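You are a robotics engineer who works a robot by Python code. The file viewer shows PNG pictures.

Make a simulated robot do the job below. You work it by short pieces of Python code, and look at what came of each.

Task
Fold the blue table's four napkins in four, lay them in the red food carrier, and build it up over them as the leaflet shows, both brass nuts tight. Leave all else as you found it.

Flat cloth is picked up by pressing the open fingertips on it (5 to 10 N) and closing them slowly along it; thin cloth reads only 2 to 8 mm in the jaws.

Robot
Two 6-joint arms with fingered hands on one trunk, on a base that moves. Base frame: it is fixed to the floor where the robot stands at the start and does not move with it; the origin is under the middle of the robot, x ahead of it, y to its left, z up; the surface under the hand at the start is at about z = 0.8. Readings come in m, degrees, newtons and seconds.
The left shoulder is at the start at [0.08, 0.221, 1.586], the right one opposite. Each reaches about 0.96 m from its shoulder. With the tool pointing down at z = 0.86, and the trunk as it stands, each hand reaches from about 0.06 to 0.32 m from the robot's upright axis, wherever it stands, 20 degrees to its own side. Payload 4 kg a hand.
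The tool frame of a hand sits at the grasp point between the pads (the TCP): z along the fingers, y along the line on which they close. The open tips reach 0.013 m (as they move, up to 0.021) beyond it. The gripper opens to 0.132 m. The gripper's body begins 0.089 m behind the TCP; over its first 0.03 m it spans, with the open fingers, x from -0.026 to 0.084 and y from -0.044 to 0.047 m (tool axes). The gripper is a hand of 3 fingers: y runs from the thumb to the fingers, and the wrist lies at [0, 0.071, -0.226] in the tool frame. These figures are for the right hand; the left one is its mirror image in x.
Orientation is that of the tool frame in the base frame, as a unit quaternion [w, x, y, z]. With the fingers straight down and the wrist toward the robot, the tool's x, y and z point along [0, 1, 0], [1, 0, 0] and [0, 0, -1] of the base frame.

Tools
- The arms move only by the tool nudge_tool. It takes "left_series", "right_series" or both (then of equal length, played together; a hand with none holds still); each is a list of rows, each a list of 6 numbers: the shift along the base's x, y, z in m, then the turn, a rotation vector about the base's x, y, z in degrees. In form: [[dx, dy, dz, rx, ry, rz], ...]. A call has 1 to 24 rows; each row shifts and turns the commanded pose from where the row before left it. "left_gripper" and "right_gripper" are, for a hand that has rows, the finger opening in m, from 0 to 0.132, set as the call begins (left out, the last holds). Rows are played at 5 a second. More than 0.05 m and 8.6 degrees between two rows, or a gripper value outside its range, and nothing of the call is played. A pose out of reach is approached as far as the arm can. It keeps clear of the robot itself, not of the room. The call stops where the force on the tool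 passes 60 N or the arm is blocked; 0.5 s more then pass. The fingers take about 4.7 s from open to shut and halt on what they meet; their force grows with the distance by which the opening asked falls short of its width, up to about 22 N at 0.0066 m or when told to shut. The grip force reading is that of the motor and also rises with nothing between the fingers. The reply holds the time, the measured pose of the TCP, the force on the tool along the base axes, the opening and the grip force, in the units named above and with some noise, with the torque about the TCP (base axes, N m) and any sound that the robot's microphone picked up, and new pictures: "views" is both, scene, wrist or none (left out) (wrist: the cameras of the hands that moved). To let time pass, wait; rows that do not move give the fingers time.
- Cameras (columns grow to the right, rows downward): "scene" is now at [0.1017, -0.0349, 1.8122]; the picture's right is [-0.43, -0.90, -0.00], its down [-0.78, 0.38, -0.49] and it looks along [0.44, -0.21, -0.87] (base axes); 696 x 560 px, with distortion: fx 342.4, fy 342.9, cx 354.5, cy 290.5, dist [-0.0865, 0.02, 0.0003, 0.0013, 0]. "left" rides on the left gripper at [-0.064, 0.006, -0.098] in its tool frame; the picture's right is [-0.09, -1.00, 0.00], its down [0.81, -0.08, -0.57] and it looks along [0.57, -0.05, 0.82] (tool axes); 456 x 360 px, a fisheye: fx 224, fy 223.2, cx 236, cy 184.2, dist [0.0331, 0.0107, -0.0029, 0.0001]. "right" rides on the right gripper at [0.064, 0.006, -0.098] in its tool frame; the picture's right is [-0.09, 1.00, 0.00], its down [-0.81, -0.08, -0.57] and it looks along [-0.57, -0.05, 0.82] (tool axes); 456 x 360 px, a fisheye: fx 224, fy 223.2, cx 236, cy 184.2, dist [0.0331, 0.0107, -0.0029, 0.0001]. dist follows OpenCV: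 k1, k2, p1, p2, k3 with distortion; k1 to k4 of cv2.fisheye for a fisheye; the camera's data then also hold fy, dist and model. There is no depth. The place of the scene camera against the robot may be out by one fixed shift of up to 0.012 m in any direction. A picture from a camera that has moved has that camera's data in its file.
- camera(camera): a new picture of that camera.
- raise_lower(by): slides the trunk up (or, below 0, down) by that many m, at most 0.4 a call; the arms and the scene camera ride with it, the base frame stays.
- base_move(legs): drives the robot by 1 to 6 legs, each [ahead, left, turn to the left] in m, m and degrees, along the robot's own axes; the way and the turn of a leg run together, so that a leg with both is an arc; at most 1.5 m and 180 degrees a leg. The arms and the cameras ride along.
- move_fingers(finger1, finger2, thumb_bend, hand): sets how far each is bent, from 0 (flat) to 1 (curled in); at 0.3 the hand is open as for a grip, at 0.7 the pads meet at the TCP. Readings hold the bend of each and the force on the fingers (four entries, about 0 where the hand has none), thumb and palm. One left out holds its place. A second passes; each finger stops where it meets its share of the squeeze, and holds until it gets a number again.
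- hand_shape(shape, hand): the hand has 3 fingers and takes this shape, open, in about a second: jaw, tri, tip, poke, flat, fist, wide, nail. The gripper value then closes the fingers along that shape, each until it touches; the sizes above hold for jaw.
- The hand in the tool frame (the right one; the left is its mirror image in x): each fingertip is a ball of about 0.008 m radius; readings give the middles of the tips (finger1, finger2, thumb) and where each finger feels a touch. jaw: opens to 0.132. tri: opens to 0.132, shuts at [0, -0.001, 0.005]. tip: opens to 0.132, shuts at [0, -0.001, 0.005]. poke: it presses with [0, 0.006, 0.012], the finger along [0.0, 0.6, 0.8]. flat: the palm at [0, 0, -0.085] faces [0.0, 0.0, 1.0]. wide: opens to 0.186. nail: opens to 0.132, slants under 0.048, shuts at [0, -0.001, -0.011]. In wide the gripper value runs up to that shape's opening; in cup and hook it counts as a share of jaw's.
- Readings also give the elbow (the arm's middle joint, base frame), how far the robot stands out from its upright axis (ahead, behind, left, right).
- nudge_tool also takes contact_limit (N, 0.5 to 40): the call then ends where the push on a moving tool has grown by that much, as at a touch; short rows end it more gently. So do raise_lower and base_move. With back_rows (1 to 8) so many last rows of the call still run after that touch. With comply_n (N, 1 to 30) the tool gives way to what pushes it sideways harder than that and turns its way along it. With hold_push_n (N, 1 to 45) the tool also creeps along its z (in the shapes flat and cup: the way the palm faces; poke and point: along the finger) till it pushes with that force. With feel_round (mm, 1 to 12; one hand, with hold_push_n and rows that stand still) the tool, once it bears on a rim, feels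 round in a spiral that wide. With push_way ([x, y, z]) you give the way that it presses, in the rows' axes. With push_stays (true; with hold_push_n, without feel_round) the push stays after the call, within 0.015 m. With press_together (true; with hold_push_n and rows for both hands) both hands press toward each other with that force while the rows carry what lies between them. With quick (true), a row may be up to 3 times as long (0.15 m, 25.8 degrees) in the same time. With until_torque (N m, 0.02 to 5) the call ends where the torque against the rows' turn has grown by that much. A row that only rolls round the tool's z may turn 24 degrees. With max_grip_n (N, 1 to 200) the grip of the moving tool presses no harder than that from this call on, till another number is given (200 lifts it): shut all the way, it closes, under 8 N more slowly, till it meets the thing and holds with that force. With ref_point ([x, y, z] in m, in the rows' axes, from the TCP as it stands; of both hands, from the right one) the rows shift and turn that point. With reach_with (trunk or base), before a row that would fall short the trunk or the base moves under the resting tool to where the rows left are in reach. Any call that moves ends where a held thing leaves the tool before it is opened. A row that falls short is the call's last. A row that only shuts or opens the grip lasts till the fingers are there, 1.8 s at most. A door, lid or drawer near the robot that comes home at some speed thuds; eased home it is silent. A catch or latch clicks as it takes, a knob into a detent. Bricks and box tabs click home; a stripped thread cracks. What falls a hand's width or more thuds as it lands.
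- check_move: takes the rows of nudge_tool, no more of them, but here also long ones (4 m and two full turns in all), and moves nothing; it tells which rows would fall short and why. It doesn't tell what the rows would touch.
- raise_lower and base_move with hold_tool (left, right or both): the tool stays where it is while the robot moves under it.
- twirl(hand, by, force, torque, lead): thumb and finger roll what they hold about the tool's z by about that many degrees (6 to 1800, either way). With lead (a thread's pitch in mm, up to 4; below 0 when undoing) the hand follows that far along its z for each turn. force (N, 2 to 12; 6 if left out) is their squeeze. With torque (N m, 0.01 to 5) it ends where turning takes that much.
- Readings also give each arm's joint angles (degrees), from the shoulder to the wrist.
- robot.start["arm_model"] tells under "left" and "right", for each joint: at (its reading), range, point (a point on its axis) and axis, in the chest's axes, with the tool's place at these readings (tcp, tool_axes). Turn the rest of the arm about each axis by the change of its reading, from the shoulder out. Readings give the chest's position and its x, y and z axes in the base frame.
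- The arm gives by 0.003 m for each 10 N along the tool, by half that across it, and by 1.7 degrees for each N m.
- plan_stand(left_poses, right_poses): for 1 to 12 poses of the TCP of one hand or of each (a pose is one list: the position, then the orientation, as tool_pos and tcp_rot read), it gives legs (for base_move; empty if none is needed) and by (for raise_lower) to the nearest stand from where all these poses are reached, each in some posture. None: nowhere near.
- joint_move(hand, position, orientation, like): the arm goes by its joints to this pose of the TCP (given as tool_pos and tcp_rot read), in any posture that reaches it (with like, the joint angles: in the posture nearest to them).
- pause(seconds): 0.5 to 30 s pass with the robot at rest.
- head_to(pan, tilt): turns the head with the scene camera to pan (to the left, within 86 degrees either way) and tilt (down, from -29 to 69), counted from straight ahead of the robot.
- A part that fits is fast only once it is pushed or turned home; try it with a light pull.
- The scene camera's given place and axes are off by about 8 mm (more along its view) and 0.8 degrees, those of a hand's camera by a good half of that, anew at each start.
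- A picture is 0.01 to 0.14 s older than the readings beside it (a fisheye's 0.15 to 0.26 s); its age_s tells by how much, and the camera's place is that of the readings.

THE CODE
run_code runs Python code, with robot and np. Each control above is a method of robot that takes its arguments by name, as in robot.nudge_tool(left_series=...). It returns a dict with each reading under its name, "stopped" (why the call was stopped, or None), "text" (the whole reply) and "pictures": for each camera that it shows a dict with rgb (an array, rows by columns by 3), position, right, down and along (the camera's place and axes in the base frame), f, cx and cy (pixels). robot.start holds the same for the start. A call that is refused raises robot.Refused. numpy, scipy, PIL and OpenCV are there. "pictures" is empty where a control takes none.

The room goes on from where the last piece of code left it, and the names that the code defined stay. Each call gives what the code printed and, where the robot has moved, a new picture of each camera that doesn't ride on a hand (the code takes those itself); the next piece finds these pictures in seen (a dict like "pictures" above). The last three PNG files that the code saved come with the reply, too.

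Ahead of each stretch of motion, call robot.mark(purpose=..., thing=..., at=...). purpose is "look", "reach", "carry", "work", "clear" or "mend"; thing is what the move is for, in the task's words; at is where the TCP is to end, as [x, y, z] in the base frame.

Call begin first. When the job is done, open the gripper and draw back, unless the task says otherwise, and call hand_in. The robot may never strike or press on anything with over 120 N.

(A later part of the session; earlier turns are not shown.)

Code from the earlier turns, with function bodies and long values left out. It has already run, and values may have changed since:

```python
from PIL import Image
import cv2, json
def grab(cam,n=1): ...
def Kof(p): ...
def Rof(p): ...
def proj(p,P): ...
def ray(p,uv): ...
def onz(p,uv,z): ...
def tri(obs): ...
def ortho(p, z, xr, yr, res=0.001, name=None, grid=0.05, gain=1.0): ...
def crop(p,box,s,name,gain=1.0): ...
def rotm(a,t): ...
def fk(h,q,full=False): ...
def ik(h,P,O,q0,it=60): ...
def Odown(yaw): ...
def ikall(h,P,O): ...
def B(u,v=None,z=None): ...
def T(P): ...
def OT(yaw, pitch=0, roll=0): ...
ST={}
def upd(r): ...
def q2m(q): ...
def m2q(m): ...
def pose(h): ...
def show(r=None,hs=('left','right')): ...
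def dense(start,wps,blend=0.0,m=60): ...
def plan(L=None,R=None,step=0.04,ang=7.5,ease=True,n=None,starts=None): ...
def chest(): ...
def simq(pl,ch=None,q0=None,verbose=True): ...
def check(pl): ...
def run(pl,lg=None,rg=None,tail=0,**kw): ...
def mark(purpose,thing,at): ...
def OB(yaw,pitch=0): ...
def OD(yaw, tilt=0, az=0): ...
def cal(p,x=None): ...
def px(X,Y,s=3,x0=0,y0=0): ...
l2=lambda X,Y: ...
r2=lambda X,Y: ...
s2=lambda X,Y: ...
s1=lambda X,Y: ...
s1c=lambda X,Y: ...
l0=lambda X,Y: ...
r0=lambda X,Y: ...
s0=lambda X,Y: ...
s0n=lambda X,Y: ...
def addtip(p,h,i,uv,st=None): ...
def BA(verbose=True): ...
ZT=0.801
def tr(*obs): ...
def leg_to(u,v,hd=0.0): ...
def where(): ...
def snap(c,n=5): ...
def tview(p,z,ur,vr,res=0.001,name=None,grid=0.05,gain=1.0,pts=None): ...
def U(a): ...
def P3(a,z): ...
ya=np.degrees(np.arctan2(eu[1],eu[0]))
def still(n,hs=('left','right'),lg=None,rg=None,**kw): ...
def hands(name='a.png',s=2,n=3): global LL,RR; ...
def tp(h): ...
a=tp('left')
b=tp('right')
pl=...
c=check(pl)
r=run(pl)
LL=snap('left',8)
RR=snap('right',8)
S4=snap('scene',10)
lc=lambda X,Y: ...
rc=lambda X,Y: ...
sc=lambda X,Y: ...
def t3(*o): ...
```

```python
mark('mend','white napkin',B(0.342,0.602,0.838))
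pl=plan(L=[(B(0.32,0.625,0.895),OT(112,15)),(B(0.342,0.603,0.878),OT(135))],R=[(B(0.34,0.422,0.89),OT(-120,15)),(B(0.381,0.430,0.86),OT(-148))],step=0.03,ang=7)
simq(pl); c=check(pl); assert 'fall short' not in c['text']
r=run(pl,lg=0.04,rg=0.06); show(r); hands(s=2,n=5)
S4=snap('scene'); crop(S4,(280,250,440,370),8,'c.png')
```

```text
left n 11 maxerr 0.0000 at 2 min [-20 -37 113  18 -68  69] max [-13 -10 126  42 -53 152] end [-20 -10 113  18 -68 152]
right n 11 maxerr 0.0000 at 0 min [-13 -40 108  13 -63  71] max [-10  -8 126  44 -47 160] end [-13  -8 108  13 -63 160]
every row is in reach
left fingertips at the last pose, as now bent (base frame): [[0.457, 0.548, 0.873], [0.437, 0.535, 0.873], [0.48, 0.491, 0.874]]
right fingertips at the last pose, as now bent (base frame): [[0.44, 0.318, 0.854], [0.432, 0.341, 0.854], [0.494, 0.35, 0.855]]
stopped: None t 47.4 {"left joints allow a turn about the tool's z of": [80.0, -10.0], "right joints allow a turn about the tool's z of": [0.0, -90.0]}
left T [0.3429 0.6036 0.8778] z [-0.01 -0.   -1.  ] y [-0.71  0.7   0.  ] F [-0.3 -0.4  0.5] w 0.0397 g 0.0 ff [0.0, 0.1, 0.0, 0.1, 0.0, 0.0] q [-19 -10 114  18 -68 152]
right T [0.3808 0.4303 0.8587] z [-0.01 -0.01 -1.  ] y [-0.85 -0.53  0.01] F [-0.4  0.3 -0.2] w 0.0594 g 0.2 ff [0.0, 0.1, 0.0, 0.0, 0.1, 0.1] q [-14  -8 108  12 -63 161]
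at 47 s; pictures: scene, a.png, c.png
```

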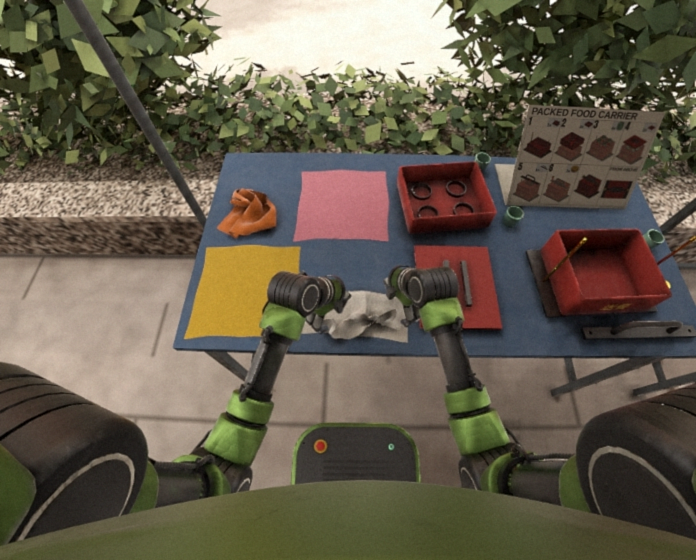

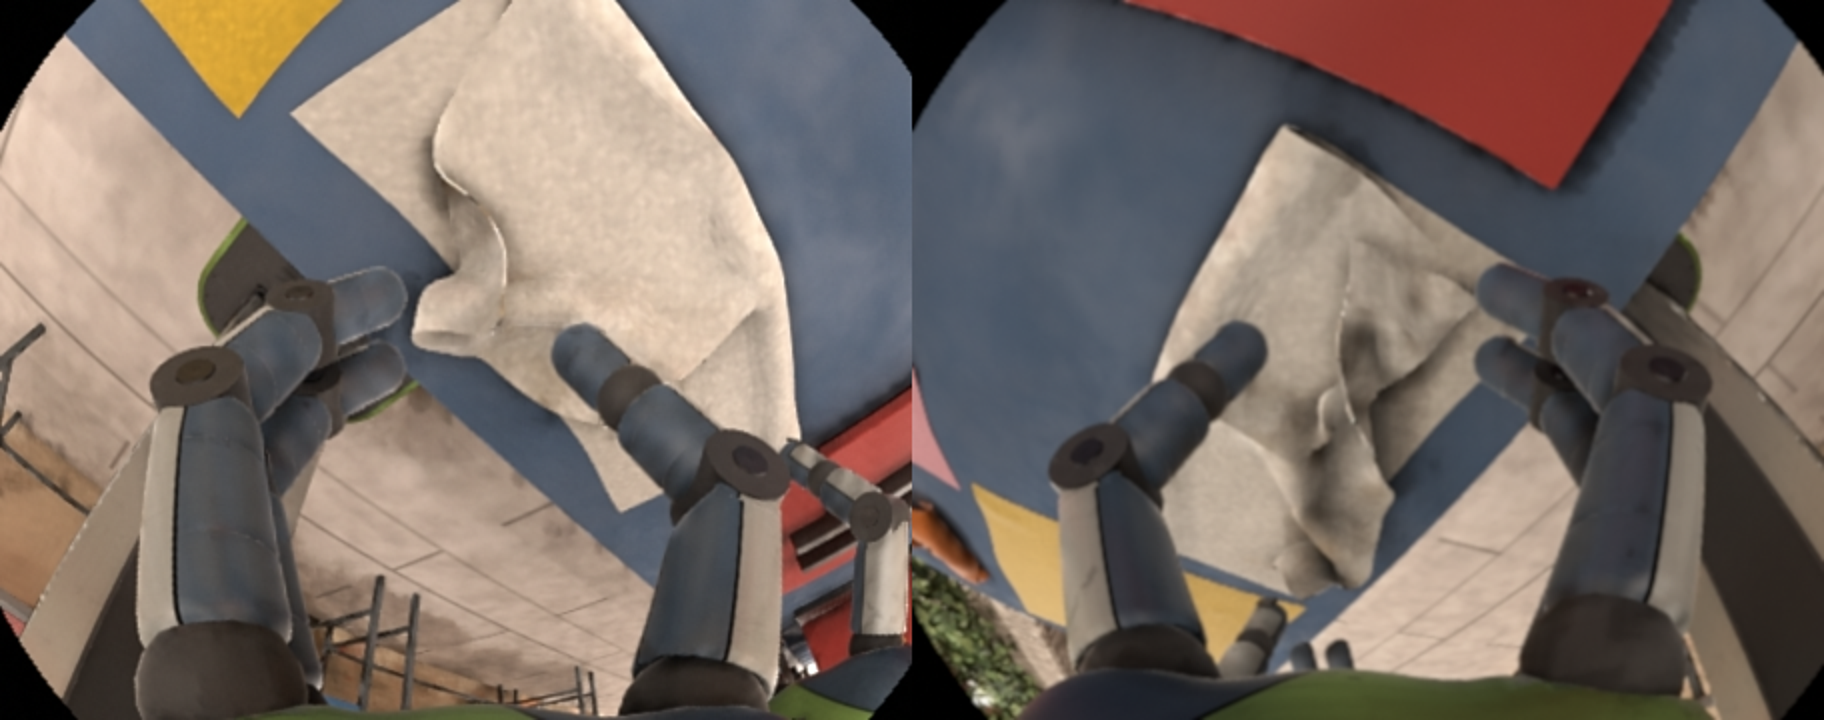

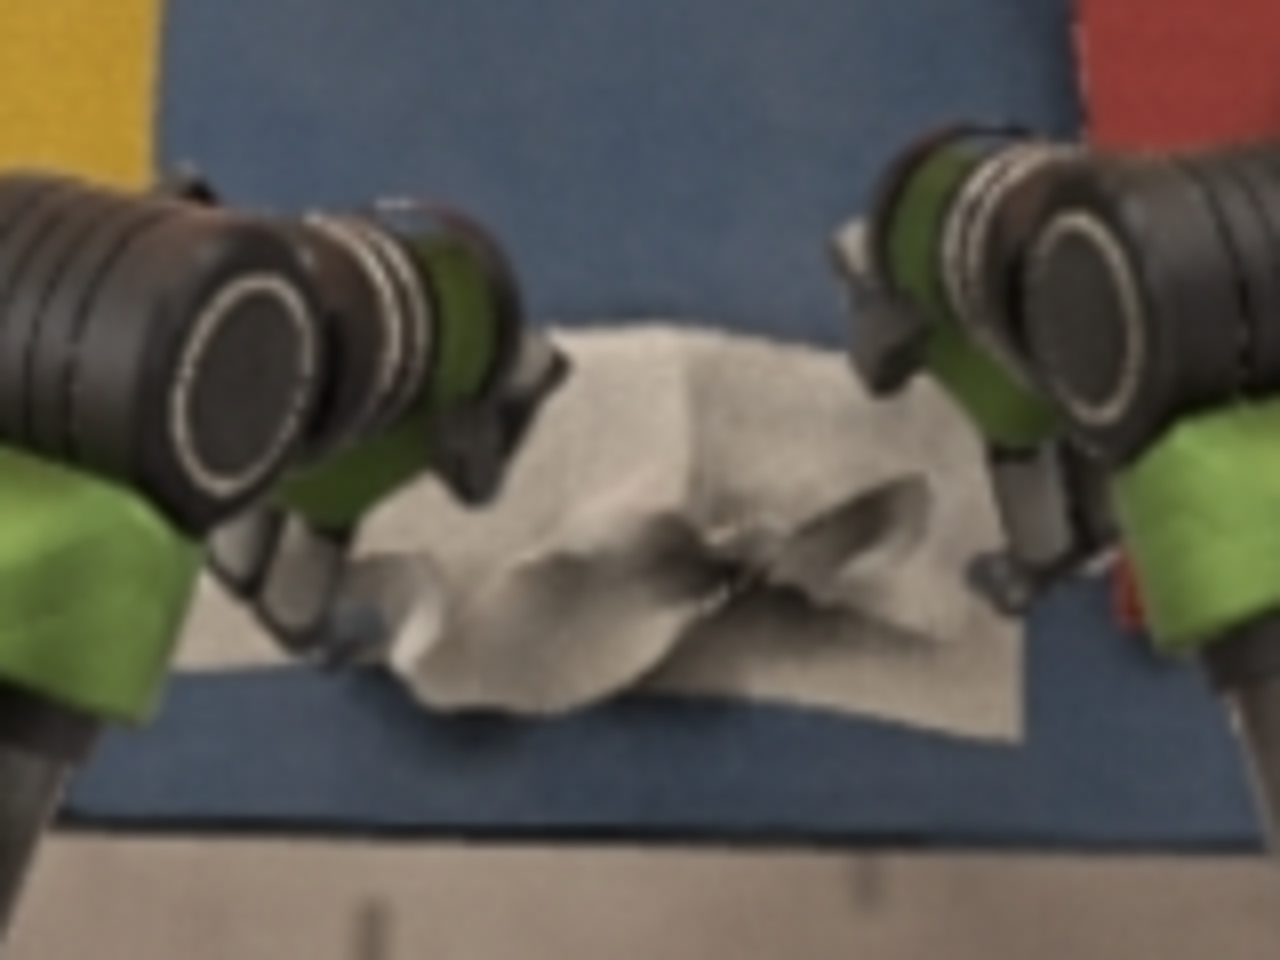

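```python
def over(p,pts,box,s,name,gain=1.0):
    a=p['rgb']
    if gain!=1: a=np.clip(255*(a/255.)**(1/gain),0,255).astype(np.uint8)
    im=np.array(Image.fromarray(a).crop(box).resize((int((box[2]-box[0])*s),int((box[3]-box[1])*s)),Image.BICUBIC))
    for n,P in (pts.items() if isinstance(pts,dict) else enumerate(pts)):
        uv=proj(p,B(P))[0]; c=(int((uv[0]-box[0]+.5)*s),int((uv[1]-box[1]+.5)*s))
        cv2.circle(im,c,3,(0,255,0),-1); cv2.putText(im,str(n),(c[0]+5,c[1]-5),0,0.6,(0,255,0),1)
    if name: Image.fromarray(im).save(name)
    return im
pts=dict(a=(0.357,0.644,0.807),b=(0.347,0.595,0.849),c=(0.316,0.601,0.831),d=(0.305,0.594,0.827),e=(0.345,0.505,0.824),f=(0.394,0.437,0.82),g=(0.341,0.421,0.801))
over(LL,pts,(150,50,340,220),6,'a.png'); over(RR,pts,(130,70,320,260),6,'b.png')
```

```text
at 47 s; pictures: a.png, b.png
```

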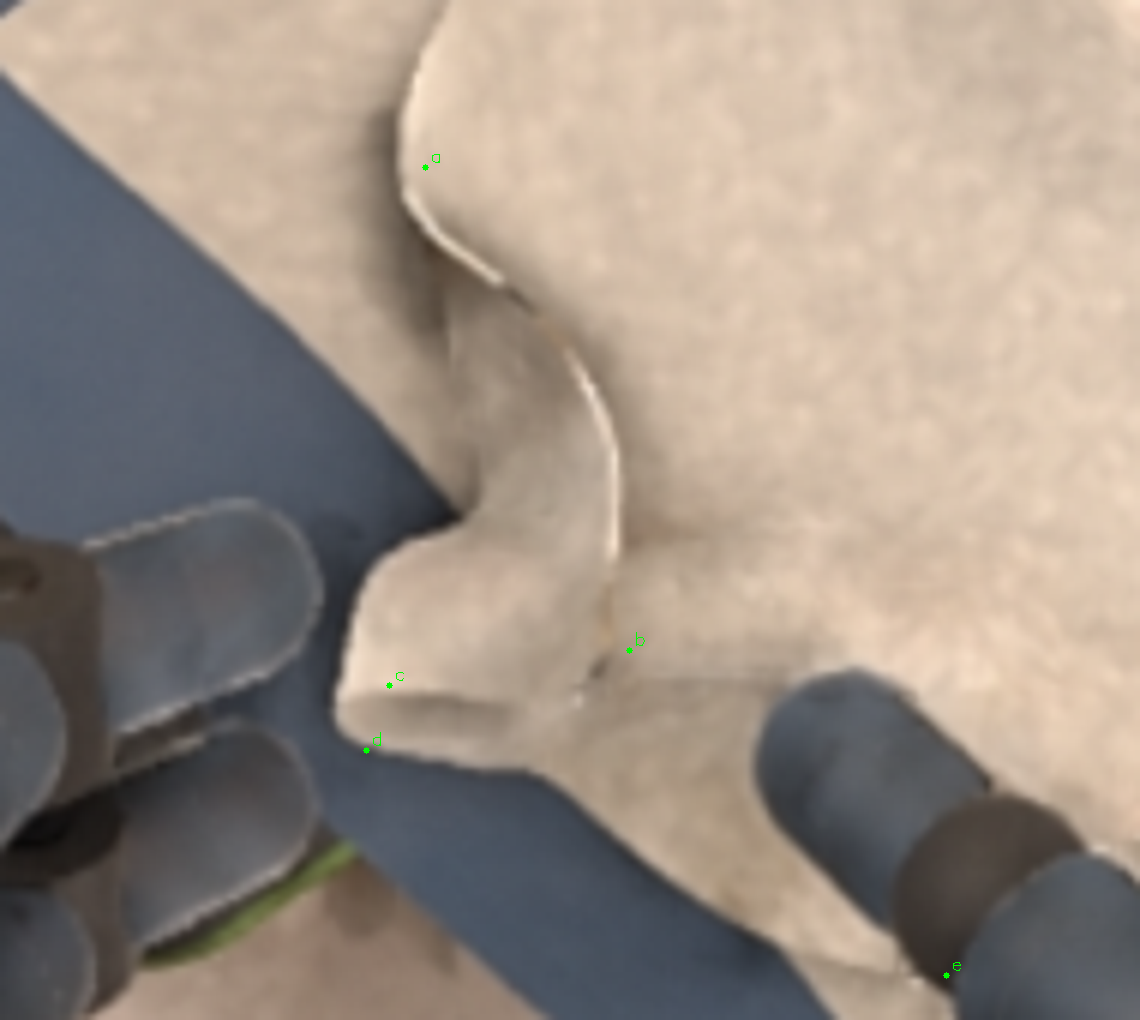

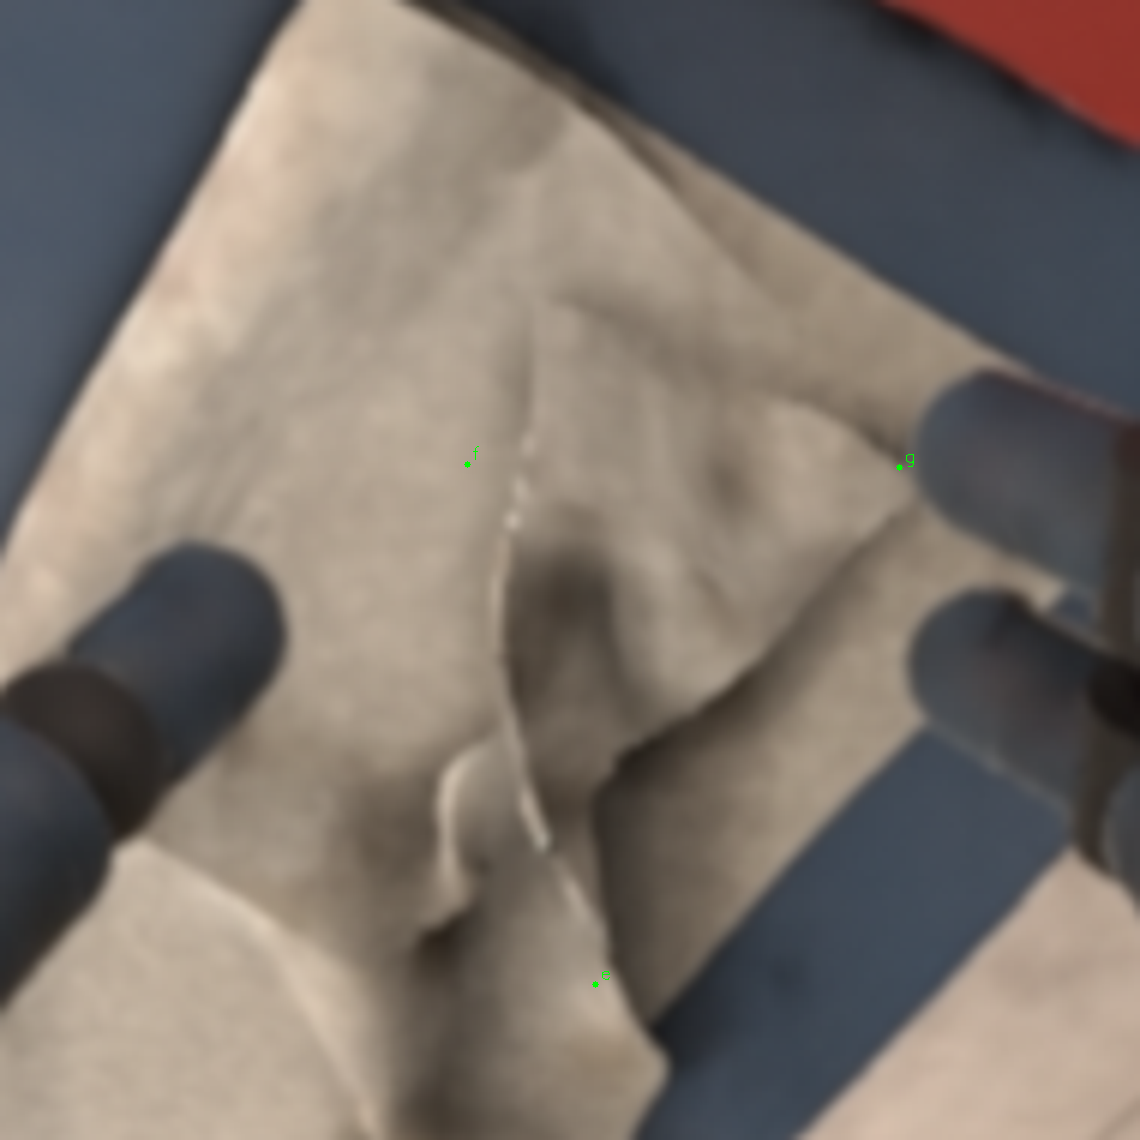

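```python
pl=plan(L=[(B(0.345,0.604,0.840),None)],R=[(B(0.378,0.430,0.817),None)],step=0.015)
r=run(pl); show(r); hands('b.png')
yv=T(pose('right')[1][:,1]); b=tp('right')
pl=plan(L=[(None,None)],R=[(B(b+yv*0.008+[0,0.004,0.001]),None)],n=5,ease=False)
r=run(pl,lg=0.0,rg=0.03,tail=3); show(r); hands()
```

```text
stopped: None t 48.6 {"left joints allow a turn about the tool's z of": [90.0, -10.0], "right joints allow a turn about the tool's z of": [0.0, -100.0]}
left T [0.3447 0.6033 0.8401] z [-0.01 -0.   -1.  ] y [-0.71  0.7   0.  ] F [0.1 0.  0.5] w 0.0397 g 0.1 ff [0.1, 0.1, 0.0, 0.0, 0.1, 0.0] q [-19 -10 107  19 -62 150]
right T [0.3779 0.4301 0.8177] z [-0.01 -0.01 -1.  ] y [-0.85 -0.53  0.01] F [-0.1 -0.4  0.4] w 0.0594 g 0.1 ff [0.0, 0.0, 0.1, 0.1, 0.1, 0.0] q [-14  -8 102  13 -56 159]
stopped: None t 50.7 {'left_mean force': [0.15, 0.07, 0.25], 'right_mean force': [0.52, -0.04, 0.32], "left joints allow a turn about the tool's z of": [90.0, -10.0], "right joints allow a turn about the tool's z of": [0.0, -100.0]}
left T [0.3446 0.6035 0.84  ] z [-0.01 -0.   -1.  ] y [-0.71  0.7   0.  ] F [0.  0.  0.4] w 0.0 g 22.1 ff [0.1, 0.1, 0.1, 0.0, 0.0, 0.0] q [-19 -10 107  19 -62 150]
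right T [0.3714 0.4298 0.8184] z [-0.01 -0.01 -1.  ] y [-0.85 -0.53  0.01] F [0.9 0.3 0.1] w 0.0162 g 0.8 ff [0.1, 0.0, 0.0, 0.0, 0.0, 0.0] q [-14  -9 103  13 -56 160]
at 51 s; pictures: scene, b.png, a.png
```

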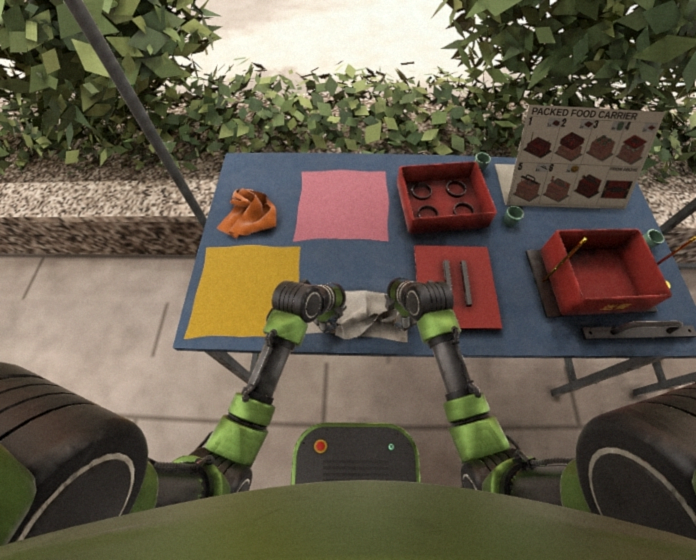

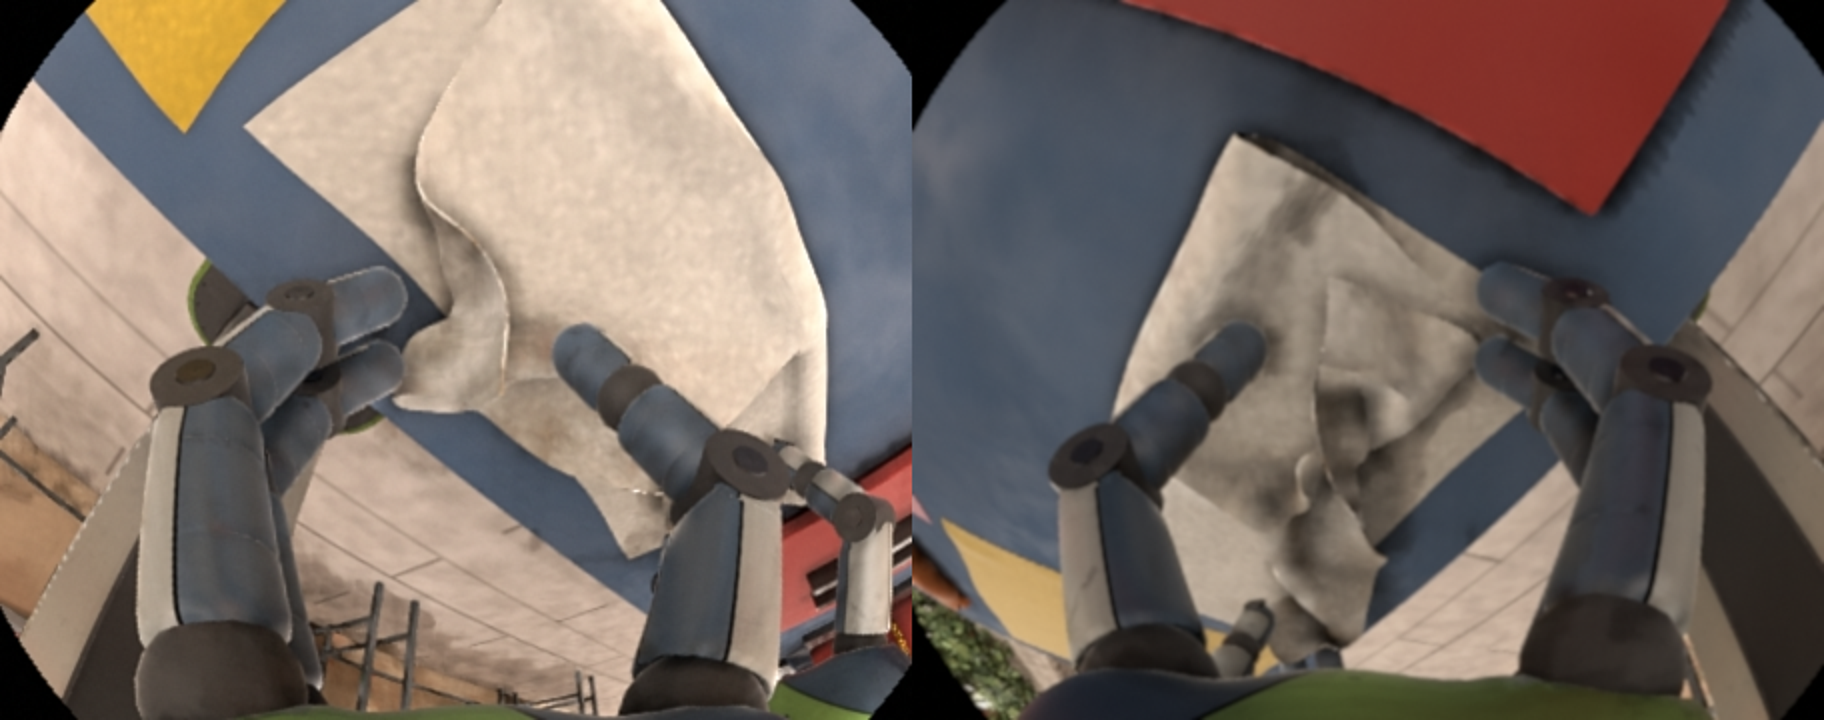

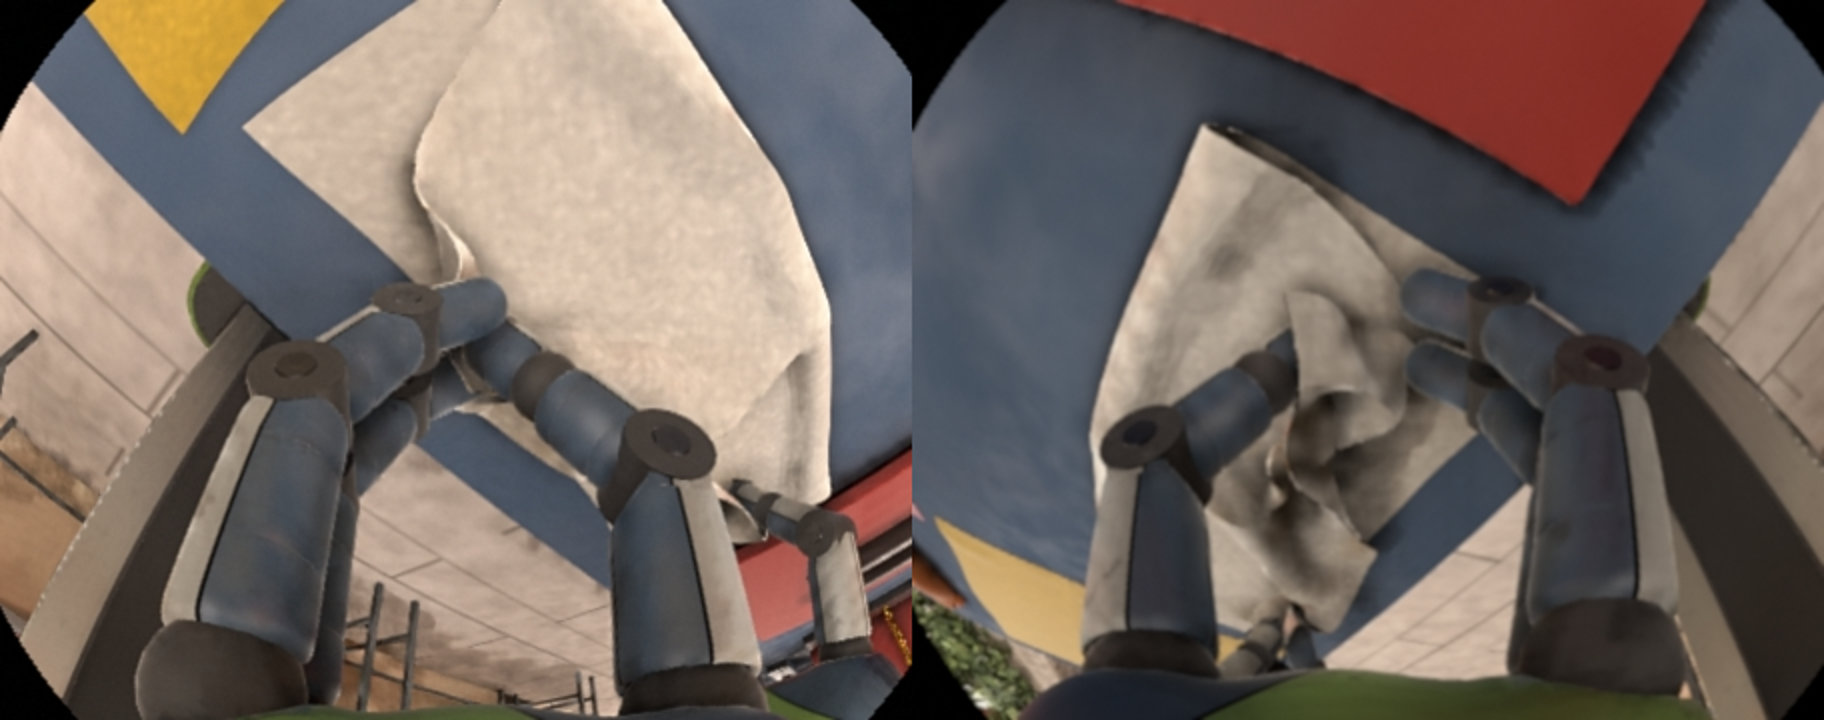

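```python
print(ST['right_fingertips'])
b=tp('right')
pl=plan(R=[(B(b+yv*0.004+[0,0,0.013]),None)],n=3,ease=False)
r=run(pl); r=still(5,('right',),rg=0); show(r); hands()
```

```text
[[0.0121, 0.0167, 0.0048], [-0.0124, 0.0166, 0.0046], [0.0002, -0.0162, 0.0036]]
stopped: None t 54.8 {'left_mean force': [0.12, 0.05, 0.28], 'right_mean force': [0.25, 0.73, -0.25], "right joints allow a turn about the tool's z of": [0.0, -100.0]}
left T [0.3446 0.6035 0.84  ] z [-0.01 -0.   -1.  ] y [-0.71  0.7   0.  ] F [0.1 0.1 0.3] w 0.0 g 21.2 ff [0.0, 0.0, 0.0, 0.0, 0.0, 0.0] q [-19 -10 107  19 -62 150]
right T [0.3679 0.4274 0.8315] z [-0.01 -0.01 -1.  ] y [-0.85 -0.53  0.01] F [ 0.2  0.9 -0.1] w 0.0 g 22.0 ff [0.1, 0.0, 0.0, 0.0, 0.0, 0.1] q [-14 -10 106  13 -58 160]
at 55 s; pictures: scene, a.png
```

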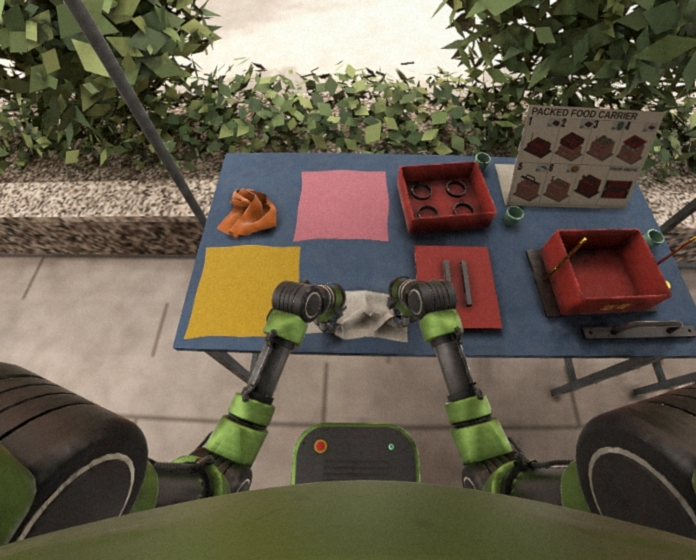

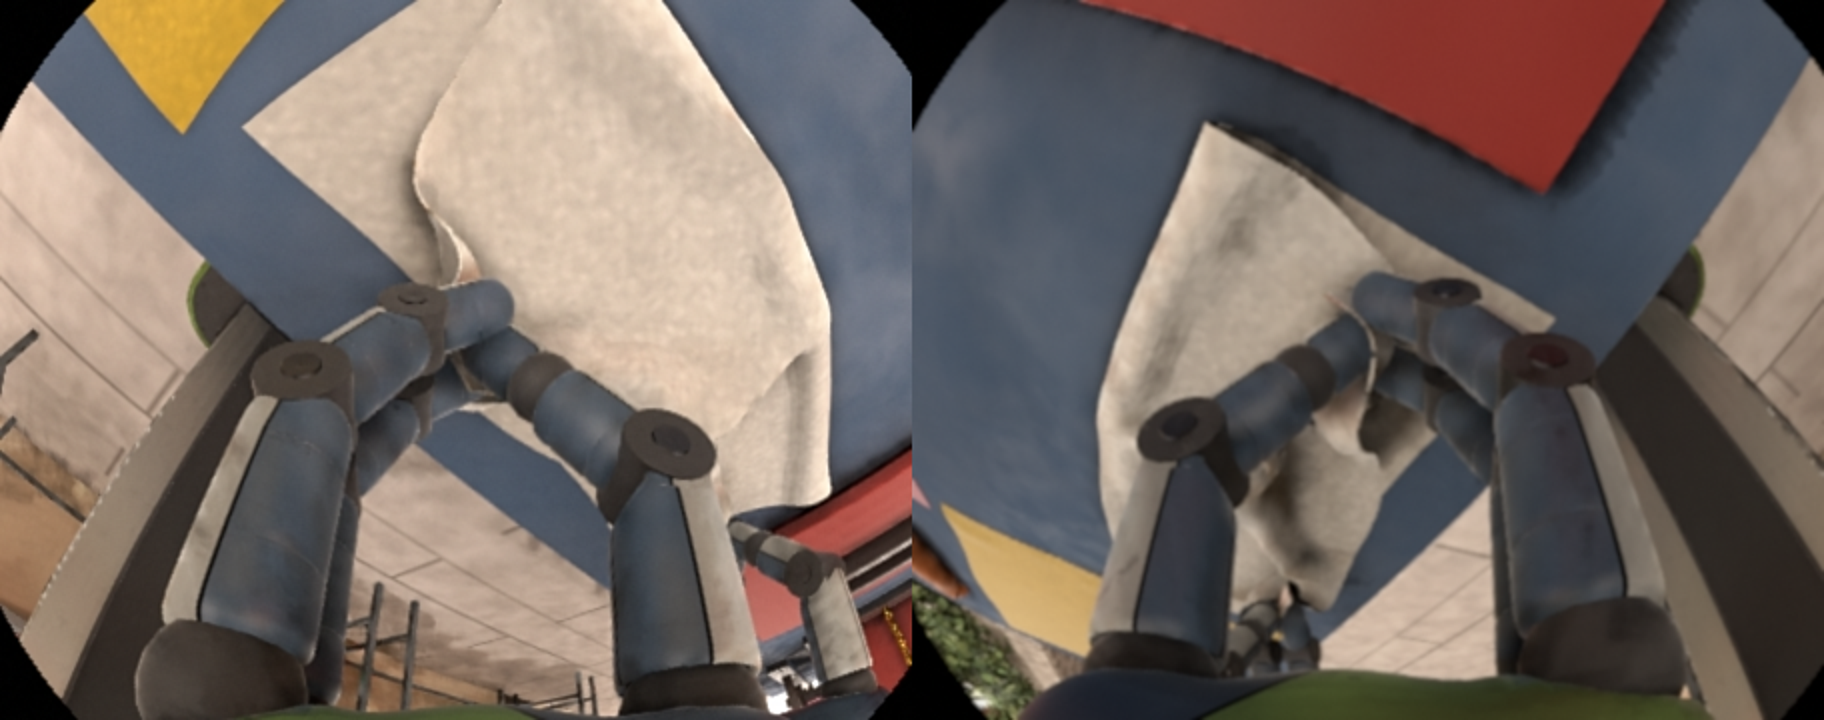

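```python
pl=plan(L=[(B(0.37,0.635,0.885),OT(140)),(B(0.44,0.664,0.915),OT(145)),(B(0.515,0.662,0.895),OT(148))],R=[(B(0.38,0.420,0.885),None),(B(0.43,0.412,0.915),None),(B(0.505,0.408,0.895),None)],step=0.022)
simq(pl); c=check(pl); assert 'fall short' not in c['text']
r=run(pl); show(r); hands()
S4=snap('scene'); crop(S4,(270,220,450,360),7,'c.png')
```

```text
left n 11 maxerr 0.0002 at 11 min [-19 -10  90  17 -74 150] max [ -8  13 112  19 -62 153] end [ -8  13  90  17 -67 153]
right n 11 maxerr 0.0002 at 11 min [-14 -10  93  13 -73 155] max [ -7  11 112  16 -58 160] end [ -7  11  93  16 -68 155]
every row is in reach
left fingertips at the last pose, as now bent (base frame): [[0.653, 0.546, 0.89], [0.634, 0.531, 0.889], [0.646, 0.535, 0.891]]
right fingertips at the last pose, as now bent (base frame): [[0.581, 0.278, 0.889], [0.572, 0.301, 0.889], [0.584, 0.292, 0.891]]
stopped: None t 57.6 {"left joints allow a turn about the tool's z of": [90.0, -10.0], "right joints allow a turn about the tool's z of": [10.0, -90.0]}
left T [0.5148 0.6619 0.8952] z [ 0.01 -0.   -1.  ] y [-0.85  0.53 -0.01] F [ 0.1 -0.4 -0.4] w 0.0 g 22.1 ff [0.0, 0.0, 0.1, 0.0, 0.0, 0.0] q [ -8  13  91  18 -67 153]
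right T [0.5045 0.4078 0.895 ] z [-0.01 -0.01 -1.  ] y [-0.85 -0.53  0.01] F [-1.   0.7 -0.1] w 0.0 g 21.8 ff [0.0, 0.0, 0.0, 0.1, 0.1, 0.0] q [ -7  11  94  16 -68 155]
at 58 s; pictures: scene, a.png, c.png
```

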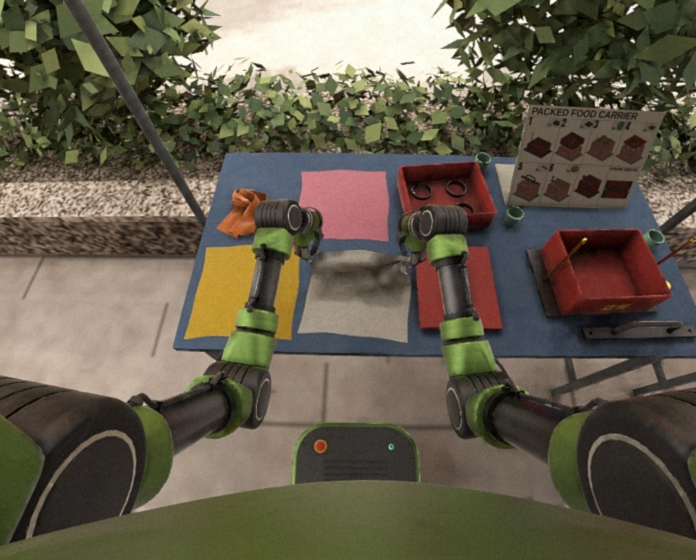

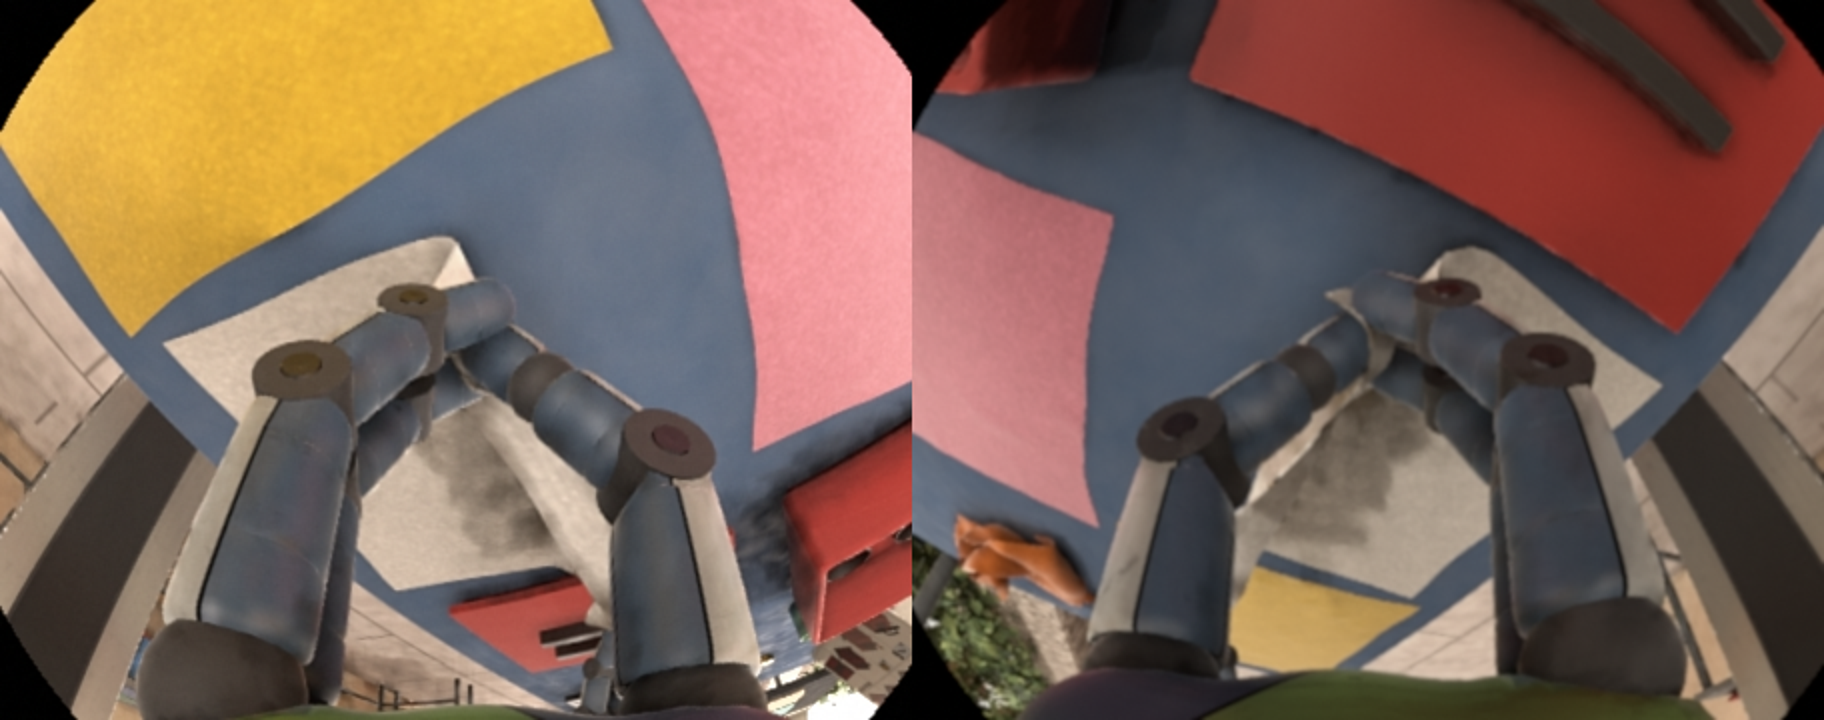

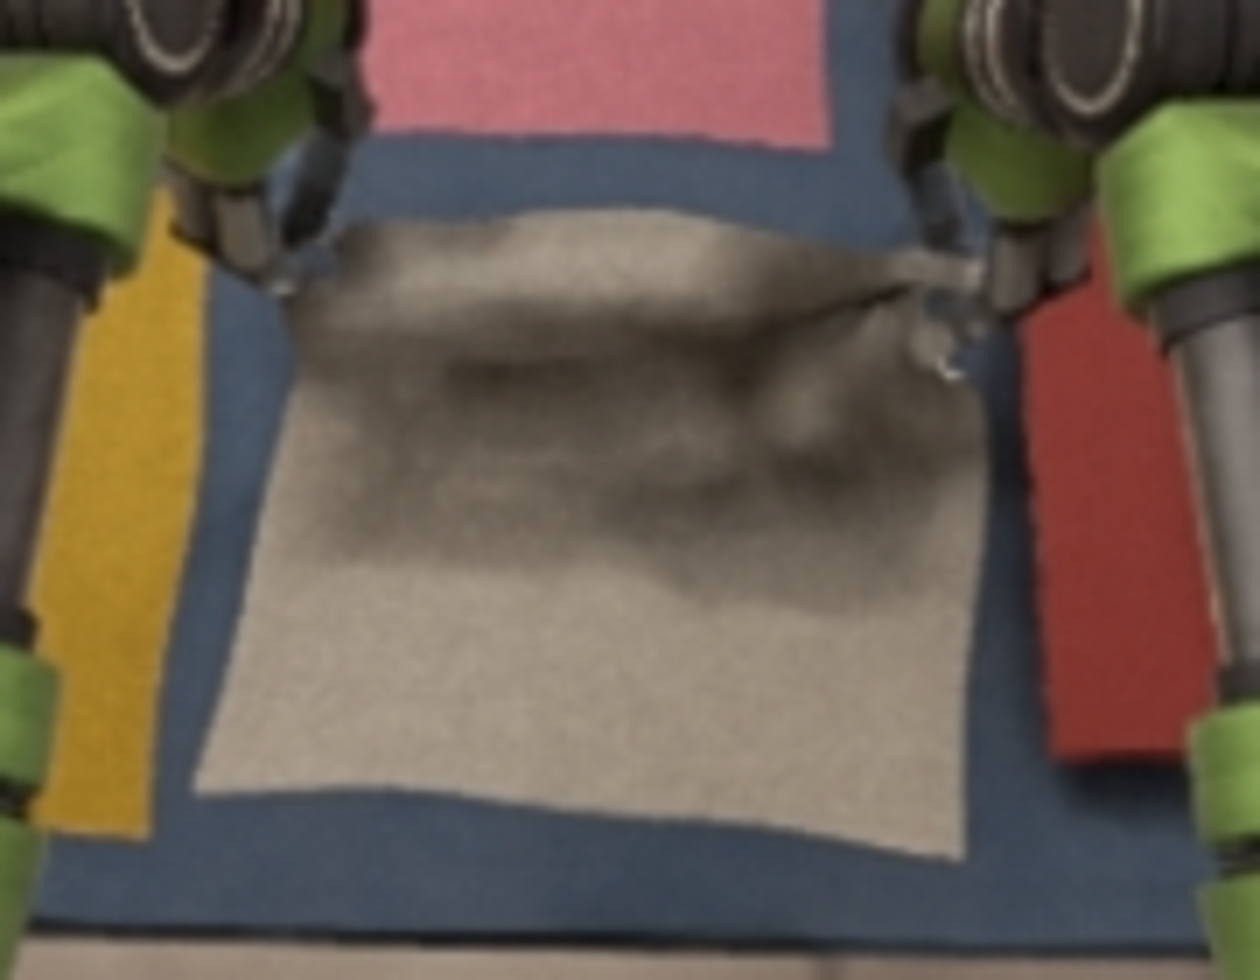

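```python
mark('work','white napkin',B(0.349,0.678,0.826))
pl=plan(L=[(B(0.45,0.670,0.895),OT(142,8)),(B(0.39,0.675,0.868),OT(136,18)),(B(0.351,0.678,0.827),OT(132,26))],R=[(B(0.437,0.411,0.895),OT(-143,8)),(B(0.375,0.415,0.868),OT(-138,18)),(B(0.333,0.418,0.827),OT(-135,26))],step=0.018)
simq(pl); c=check(pl); assert 'fall short' not in c['text']
r=run(pl); show(r); hands()
S4=snap('scene'); tview(S4,ZT,(0.25,0.6),(0.33,0.75),0.0005,'c.png')
```

```text
left n 12 maxerr 0.0000 at 11 min [ -8 -25  90  17 -67 106] max [ -7  13 112  43 -36 153] end [ -7 -25 109  43 -36 106]
right n 12 maxerr 0.0000 at 11 min [-16 -27  93  16 -68 124] max [ -7  11 114  30 -27 155] end [-16 -27 111  30 -27 124]
every row is in reach
left fingertips at the last pose, as now bent (base frame): [[0.499, 0.594, 0.826], [0.48, 0.583, 0.817], [0.491, 0.585, 0.824]]
right fingertips at the last pose, as now bent (base frame): [[0.42, 0.325, 0.824], [0.408, 0.344, 0.816], [0.42, 0.34, 0.825]]
stopped: None t 61.1 {"left joints allow a turn about the tool's z of": [320.0, -10.0], "right joints allow a turn about the tool's z of": [0.0, -330.0]}
left T [0.3506 0.6777 0.8277] z [ 0.44  0.   -0.9 ] y [-0.61  0.74 -0.29] F [ 1.  -4.7 -1.9] w 0.0 g 21.9 ff [0.1, 0.0, 0.1, 0.1, 0.0, 0.0] q [ -7 -25 109  42 -35 108]
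right T [0.3327 0.4184 0.8277] z [ 0.44  0.   -0.9 ] y [-0.64 -0.71 -0.31] F [ 0.7  3.8 -0.8] w 0.0 g 22.1 ff [0.0, 0.0, 0.0, 0.1, 0.1, 0.0] q [-16 -28 111  30 -27 125]
at 61 s; pictures: scene, a.png, c.png
```

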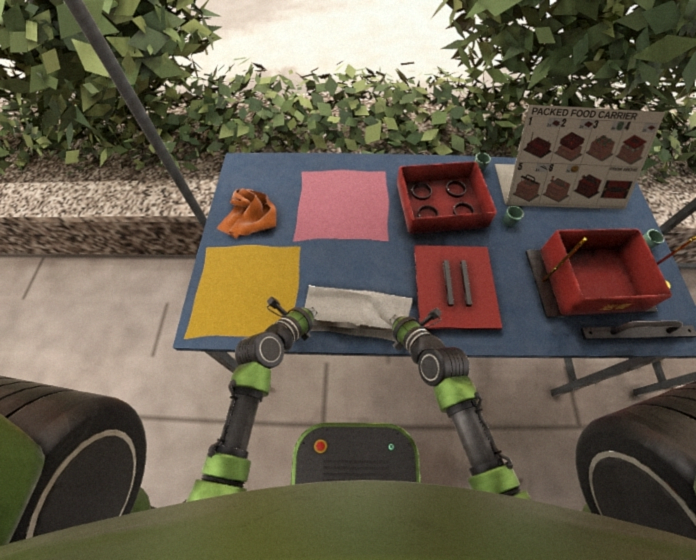

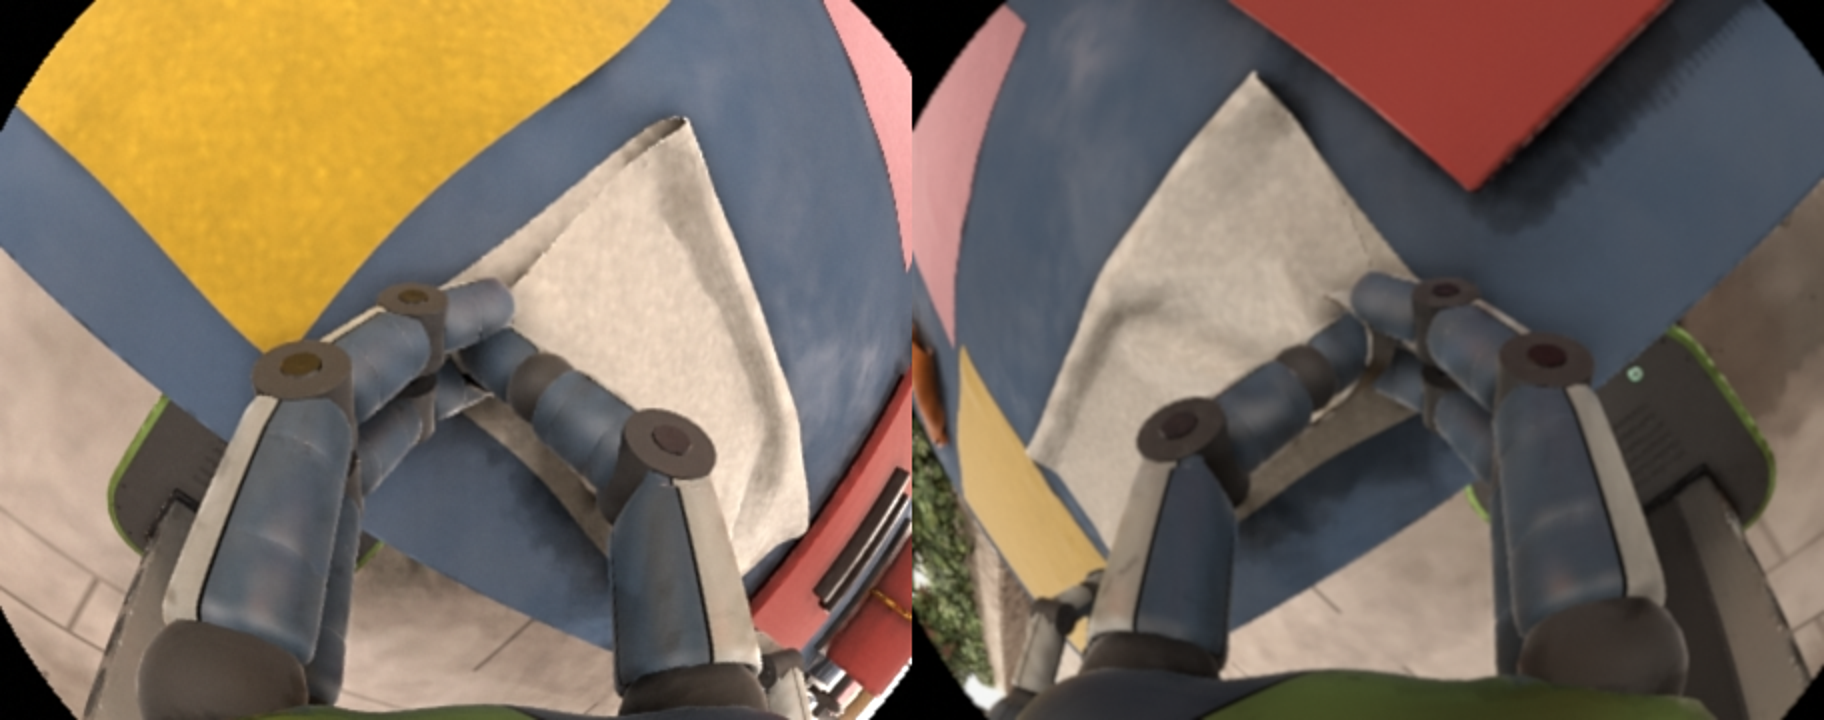

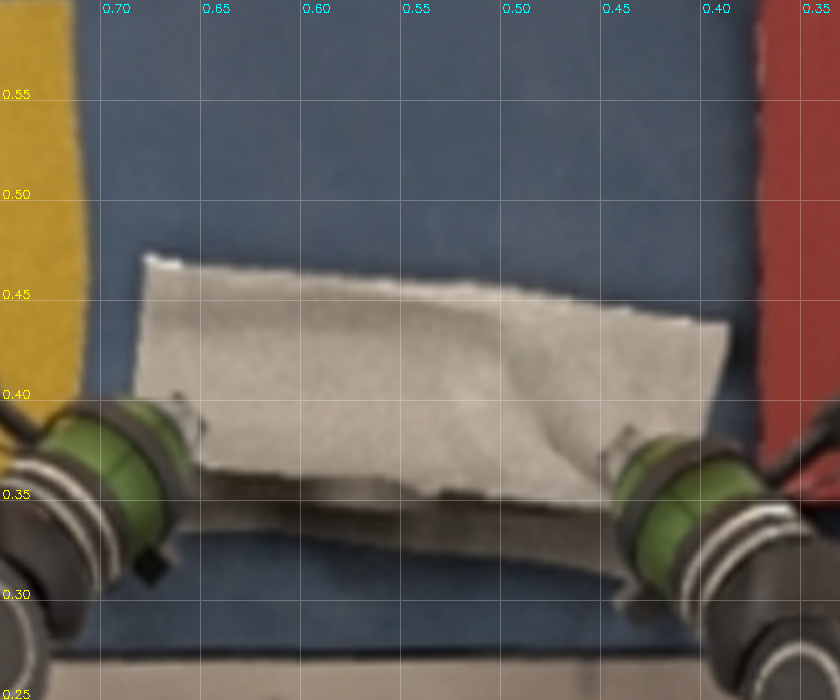

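```python
a=tp('left'); b=tp('right')
pl=plan(L=[(B(a+[-0.013,-0.001,-0.003]),None)],R=[(B(b+[-0.003,0.001,-0.003]),None)],n=2,ease=False)
r=run(pl)
mark('clear','white napkin',B(0.30,0.70,0.88))
r=still(4,lg=0.025,rg=0.025); hands('b.png')
a=tp('left'); b=tp('right')
pl=plan(L=[(B(a+[-0.025,0.012,0.01]),None),(B(a+[-0.04,0.03,0.06]),OT(110,20))],R=[(B(b+[-0.025,-0.012,0.01]),None),(B(b+[-0.035,-0.03,0.06]),OT(-110,20))],step=0.02)
simq(pl); r=run(pl); show(r); hands()
S4=snap('scene'); tview(S4,ZT,(0.25,0.6),(0.33,0.75),0.0005,'c.png')
```

```text
left n 6 maxerr 0.0000 at 3 min [ -8 -30 110  42 -71  92] max [  5 -26 124  45 -34 107] end [  5 -27 124  43 -71  92]
right n 6 maxerr 0.0002 at 1 min [-16 -32 110  30 -64  99] max [ -2 -27 125  40 -26 125] end [ -2 -29 125  40 -64  99]
stopped: None t 66.0 {"left joints allow a turn about the tool's z of": [70.0, -50.0], "right joints allow a turn about the tool's z of": [40.0, -80.0]}
left T [0.2976 0.7075 0.8842] z [ 0.34 -0.   -0.94] y [-0.32  0.94 -0.12] F [ 0.9 -1.  -2. ] w 0.0246 g 0.1 ff [0.0, 0.0, 0.1, 0.0, 0.0, 0.0] q [  5 -28 124  44 -71  92]
right T [0.2955 0.3893 0.8844] z [ 0.34  0.   -0.94] y [-0.32 -0.94 -0.12] F [-0.5  0.4 -0.8] w 0.0254 g 0.1 ff [0.1, 0.1, 0.1, 0.1, 0.0, 0.1] q [ -2 -29 125  40 -64  98]
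at 66 s; pictures: scene, b.png, a.png, c.png
```

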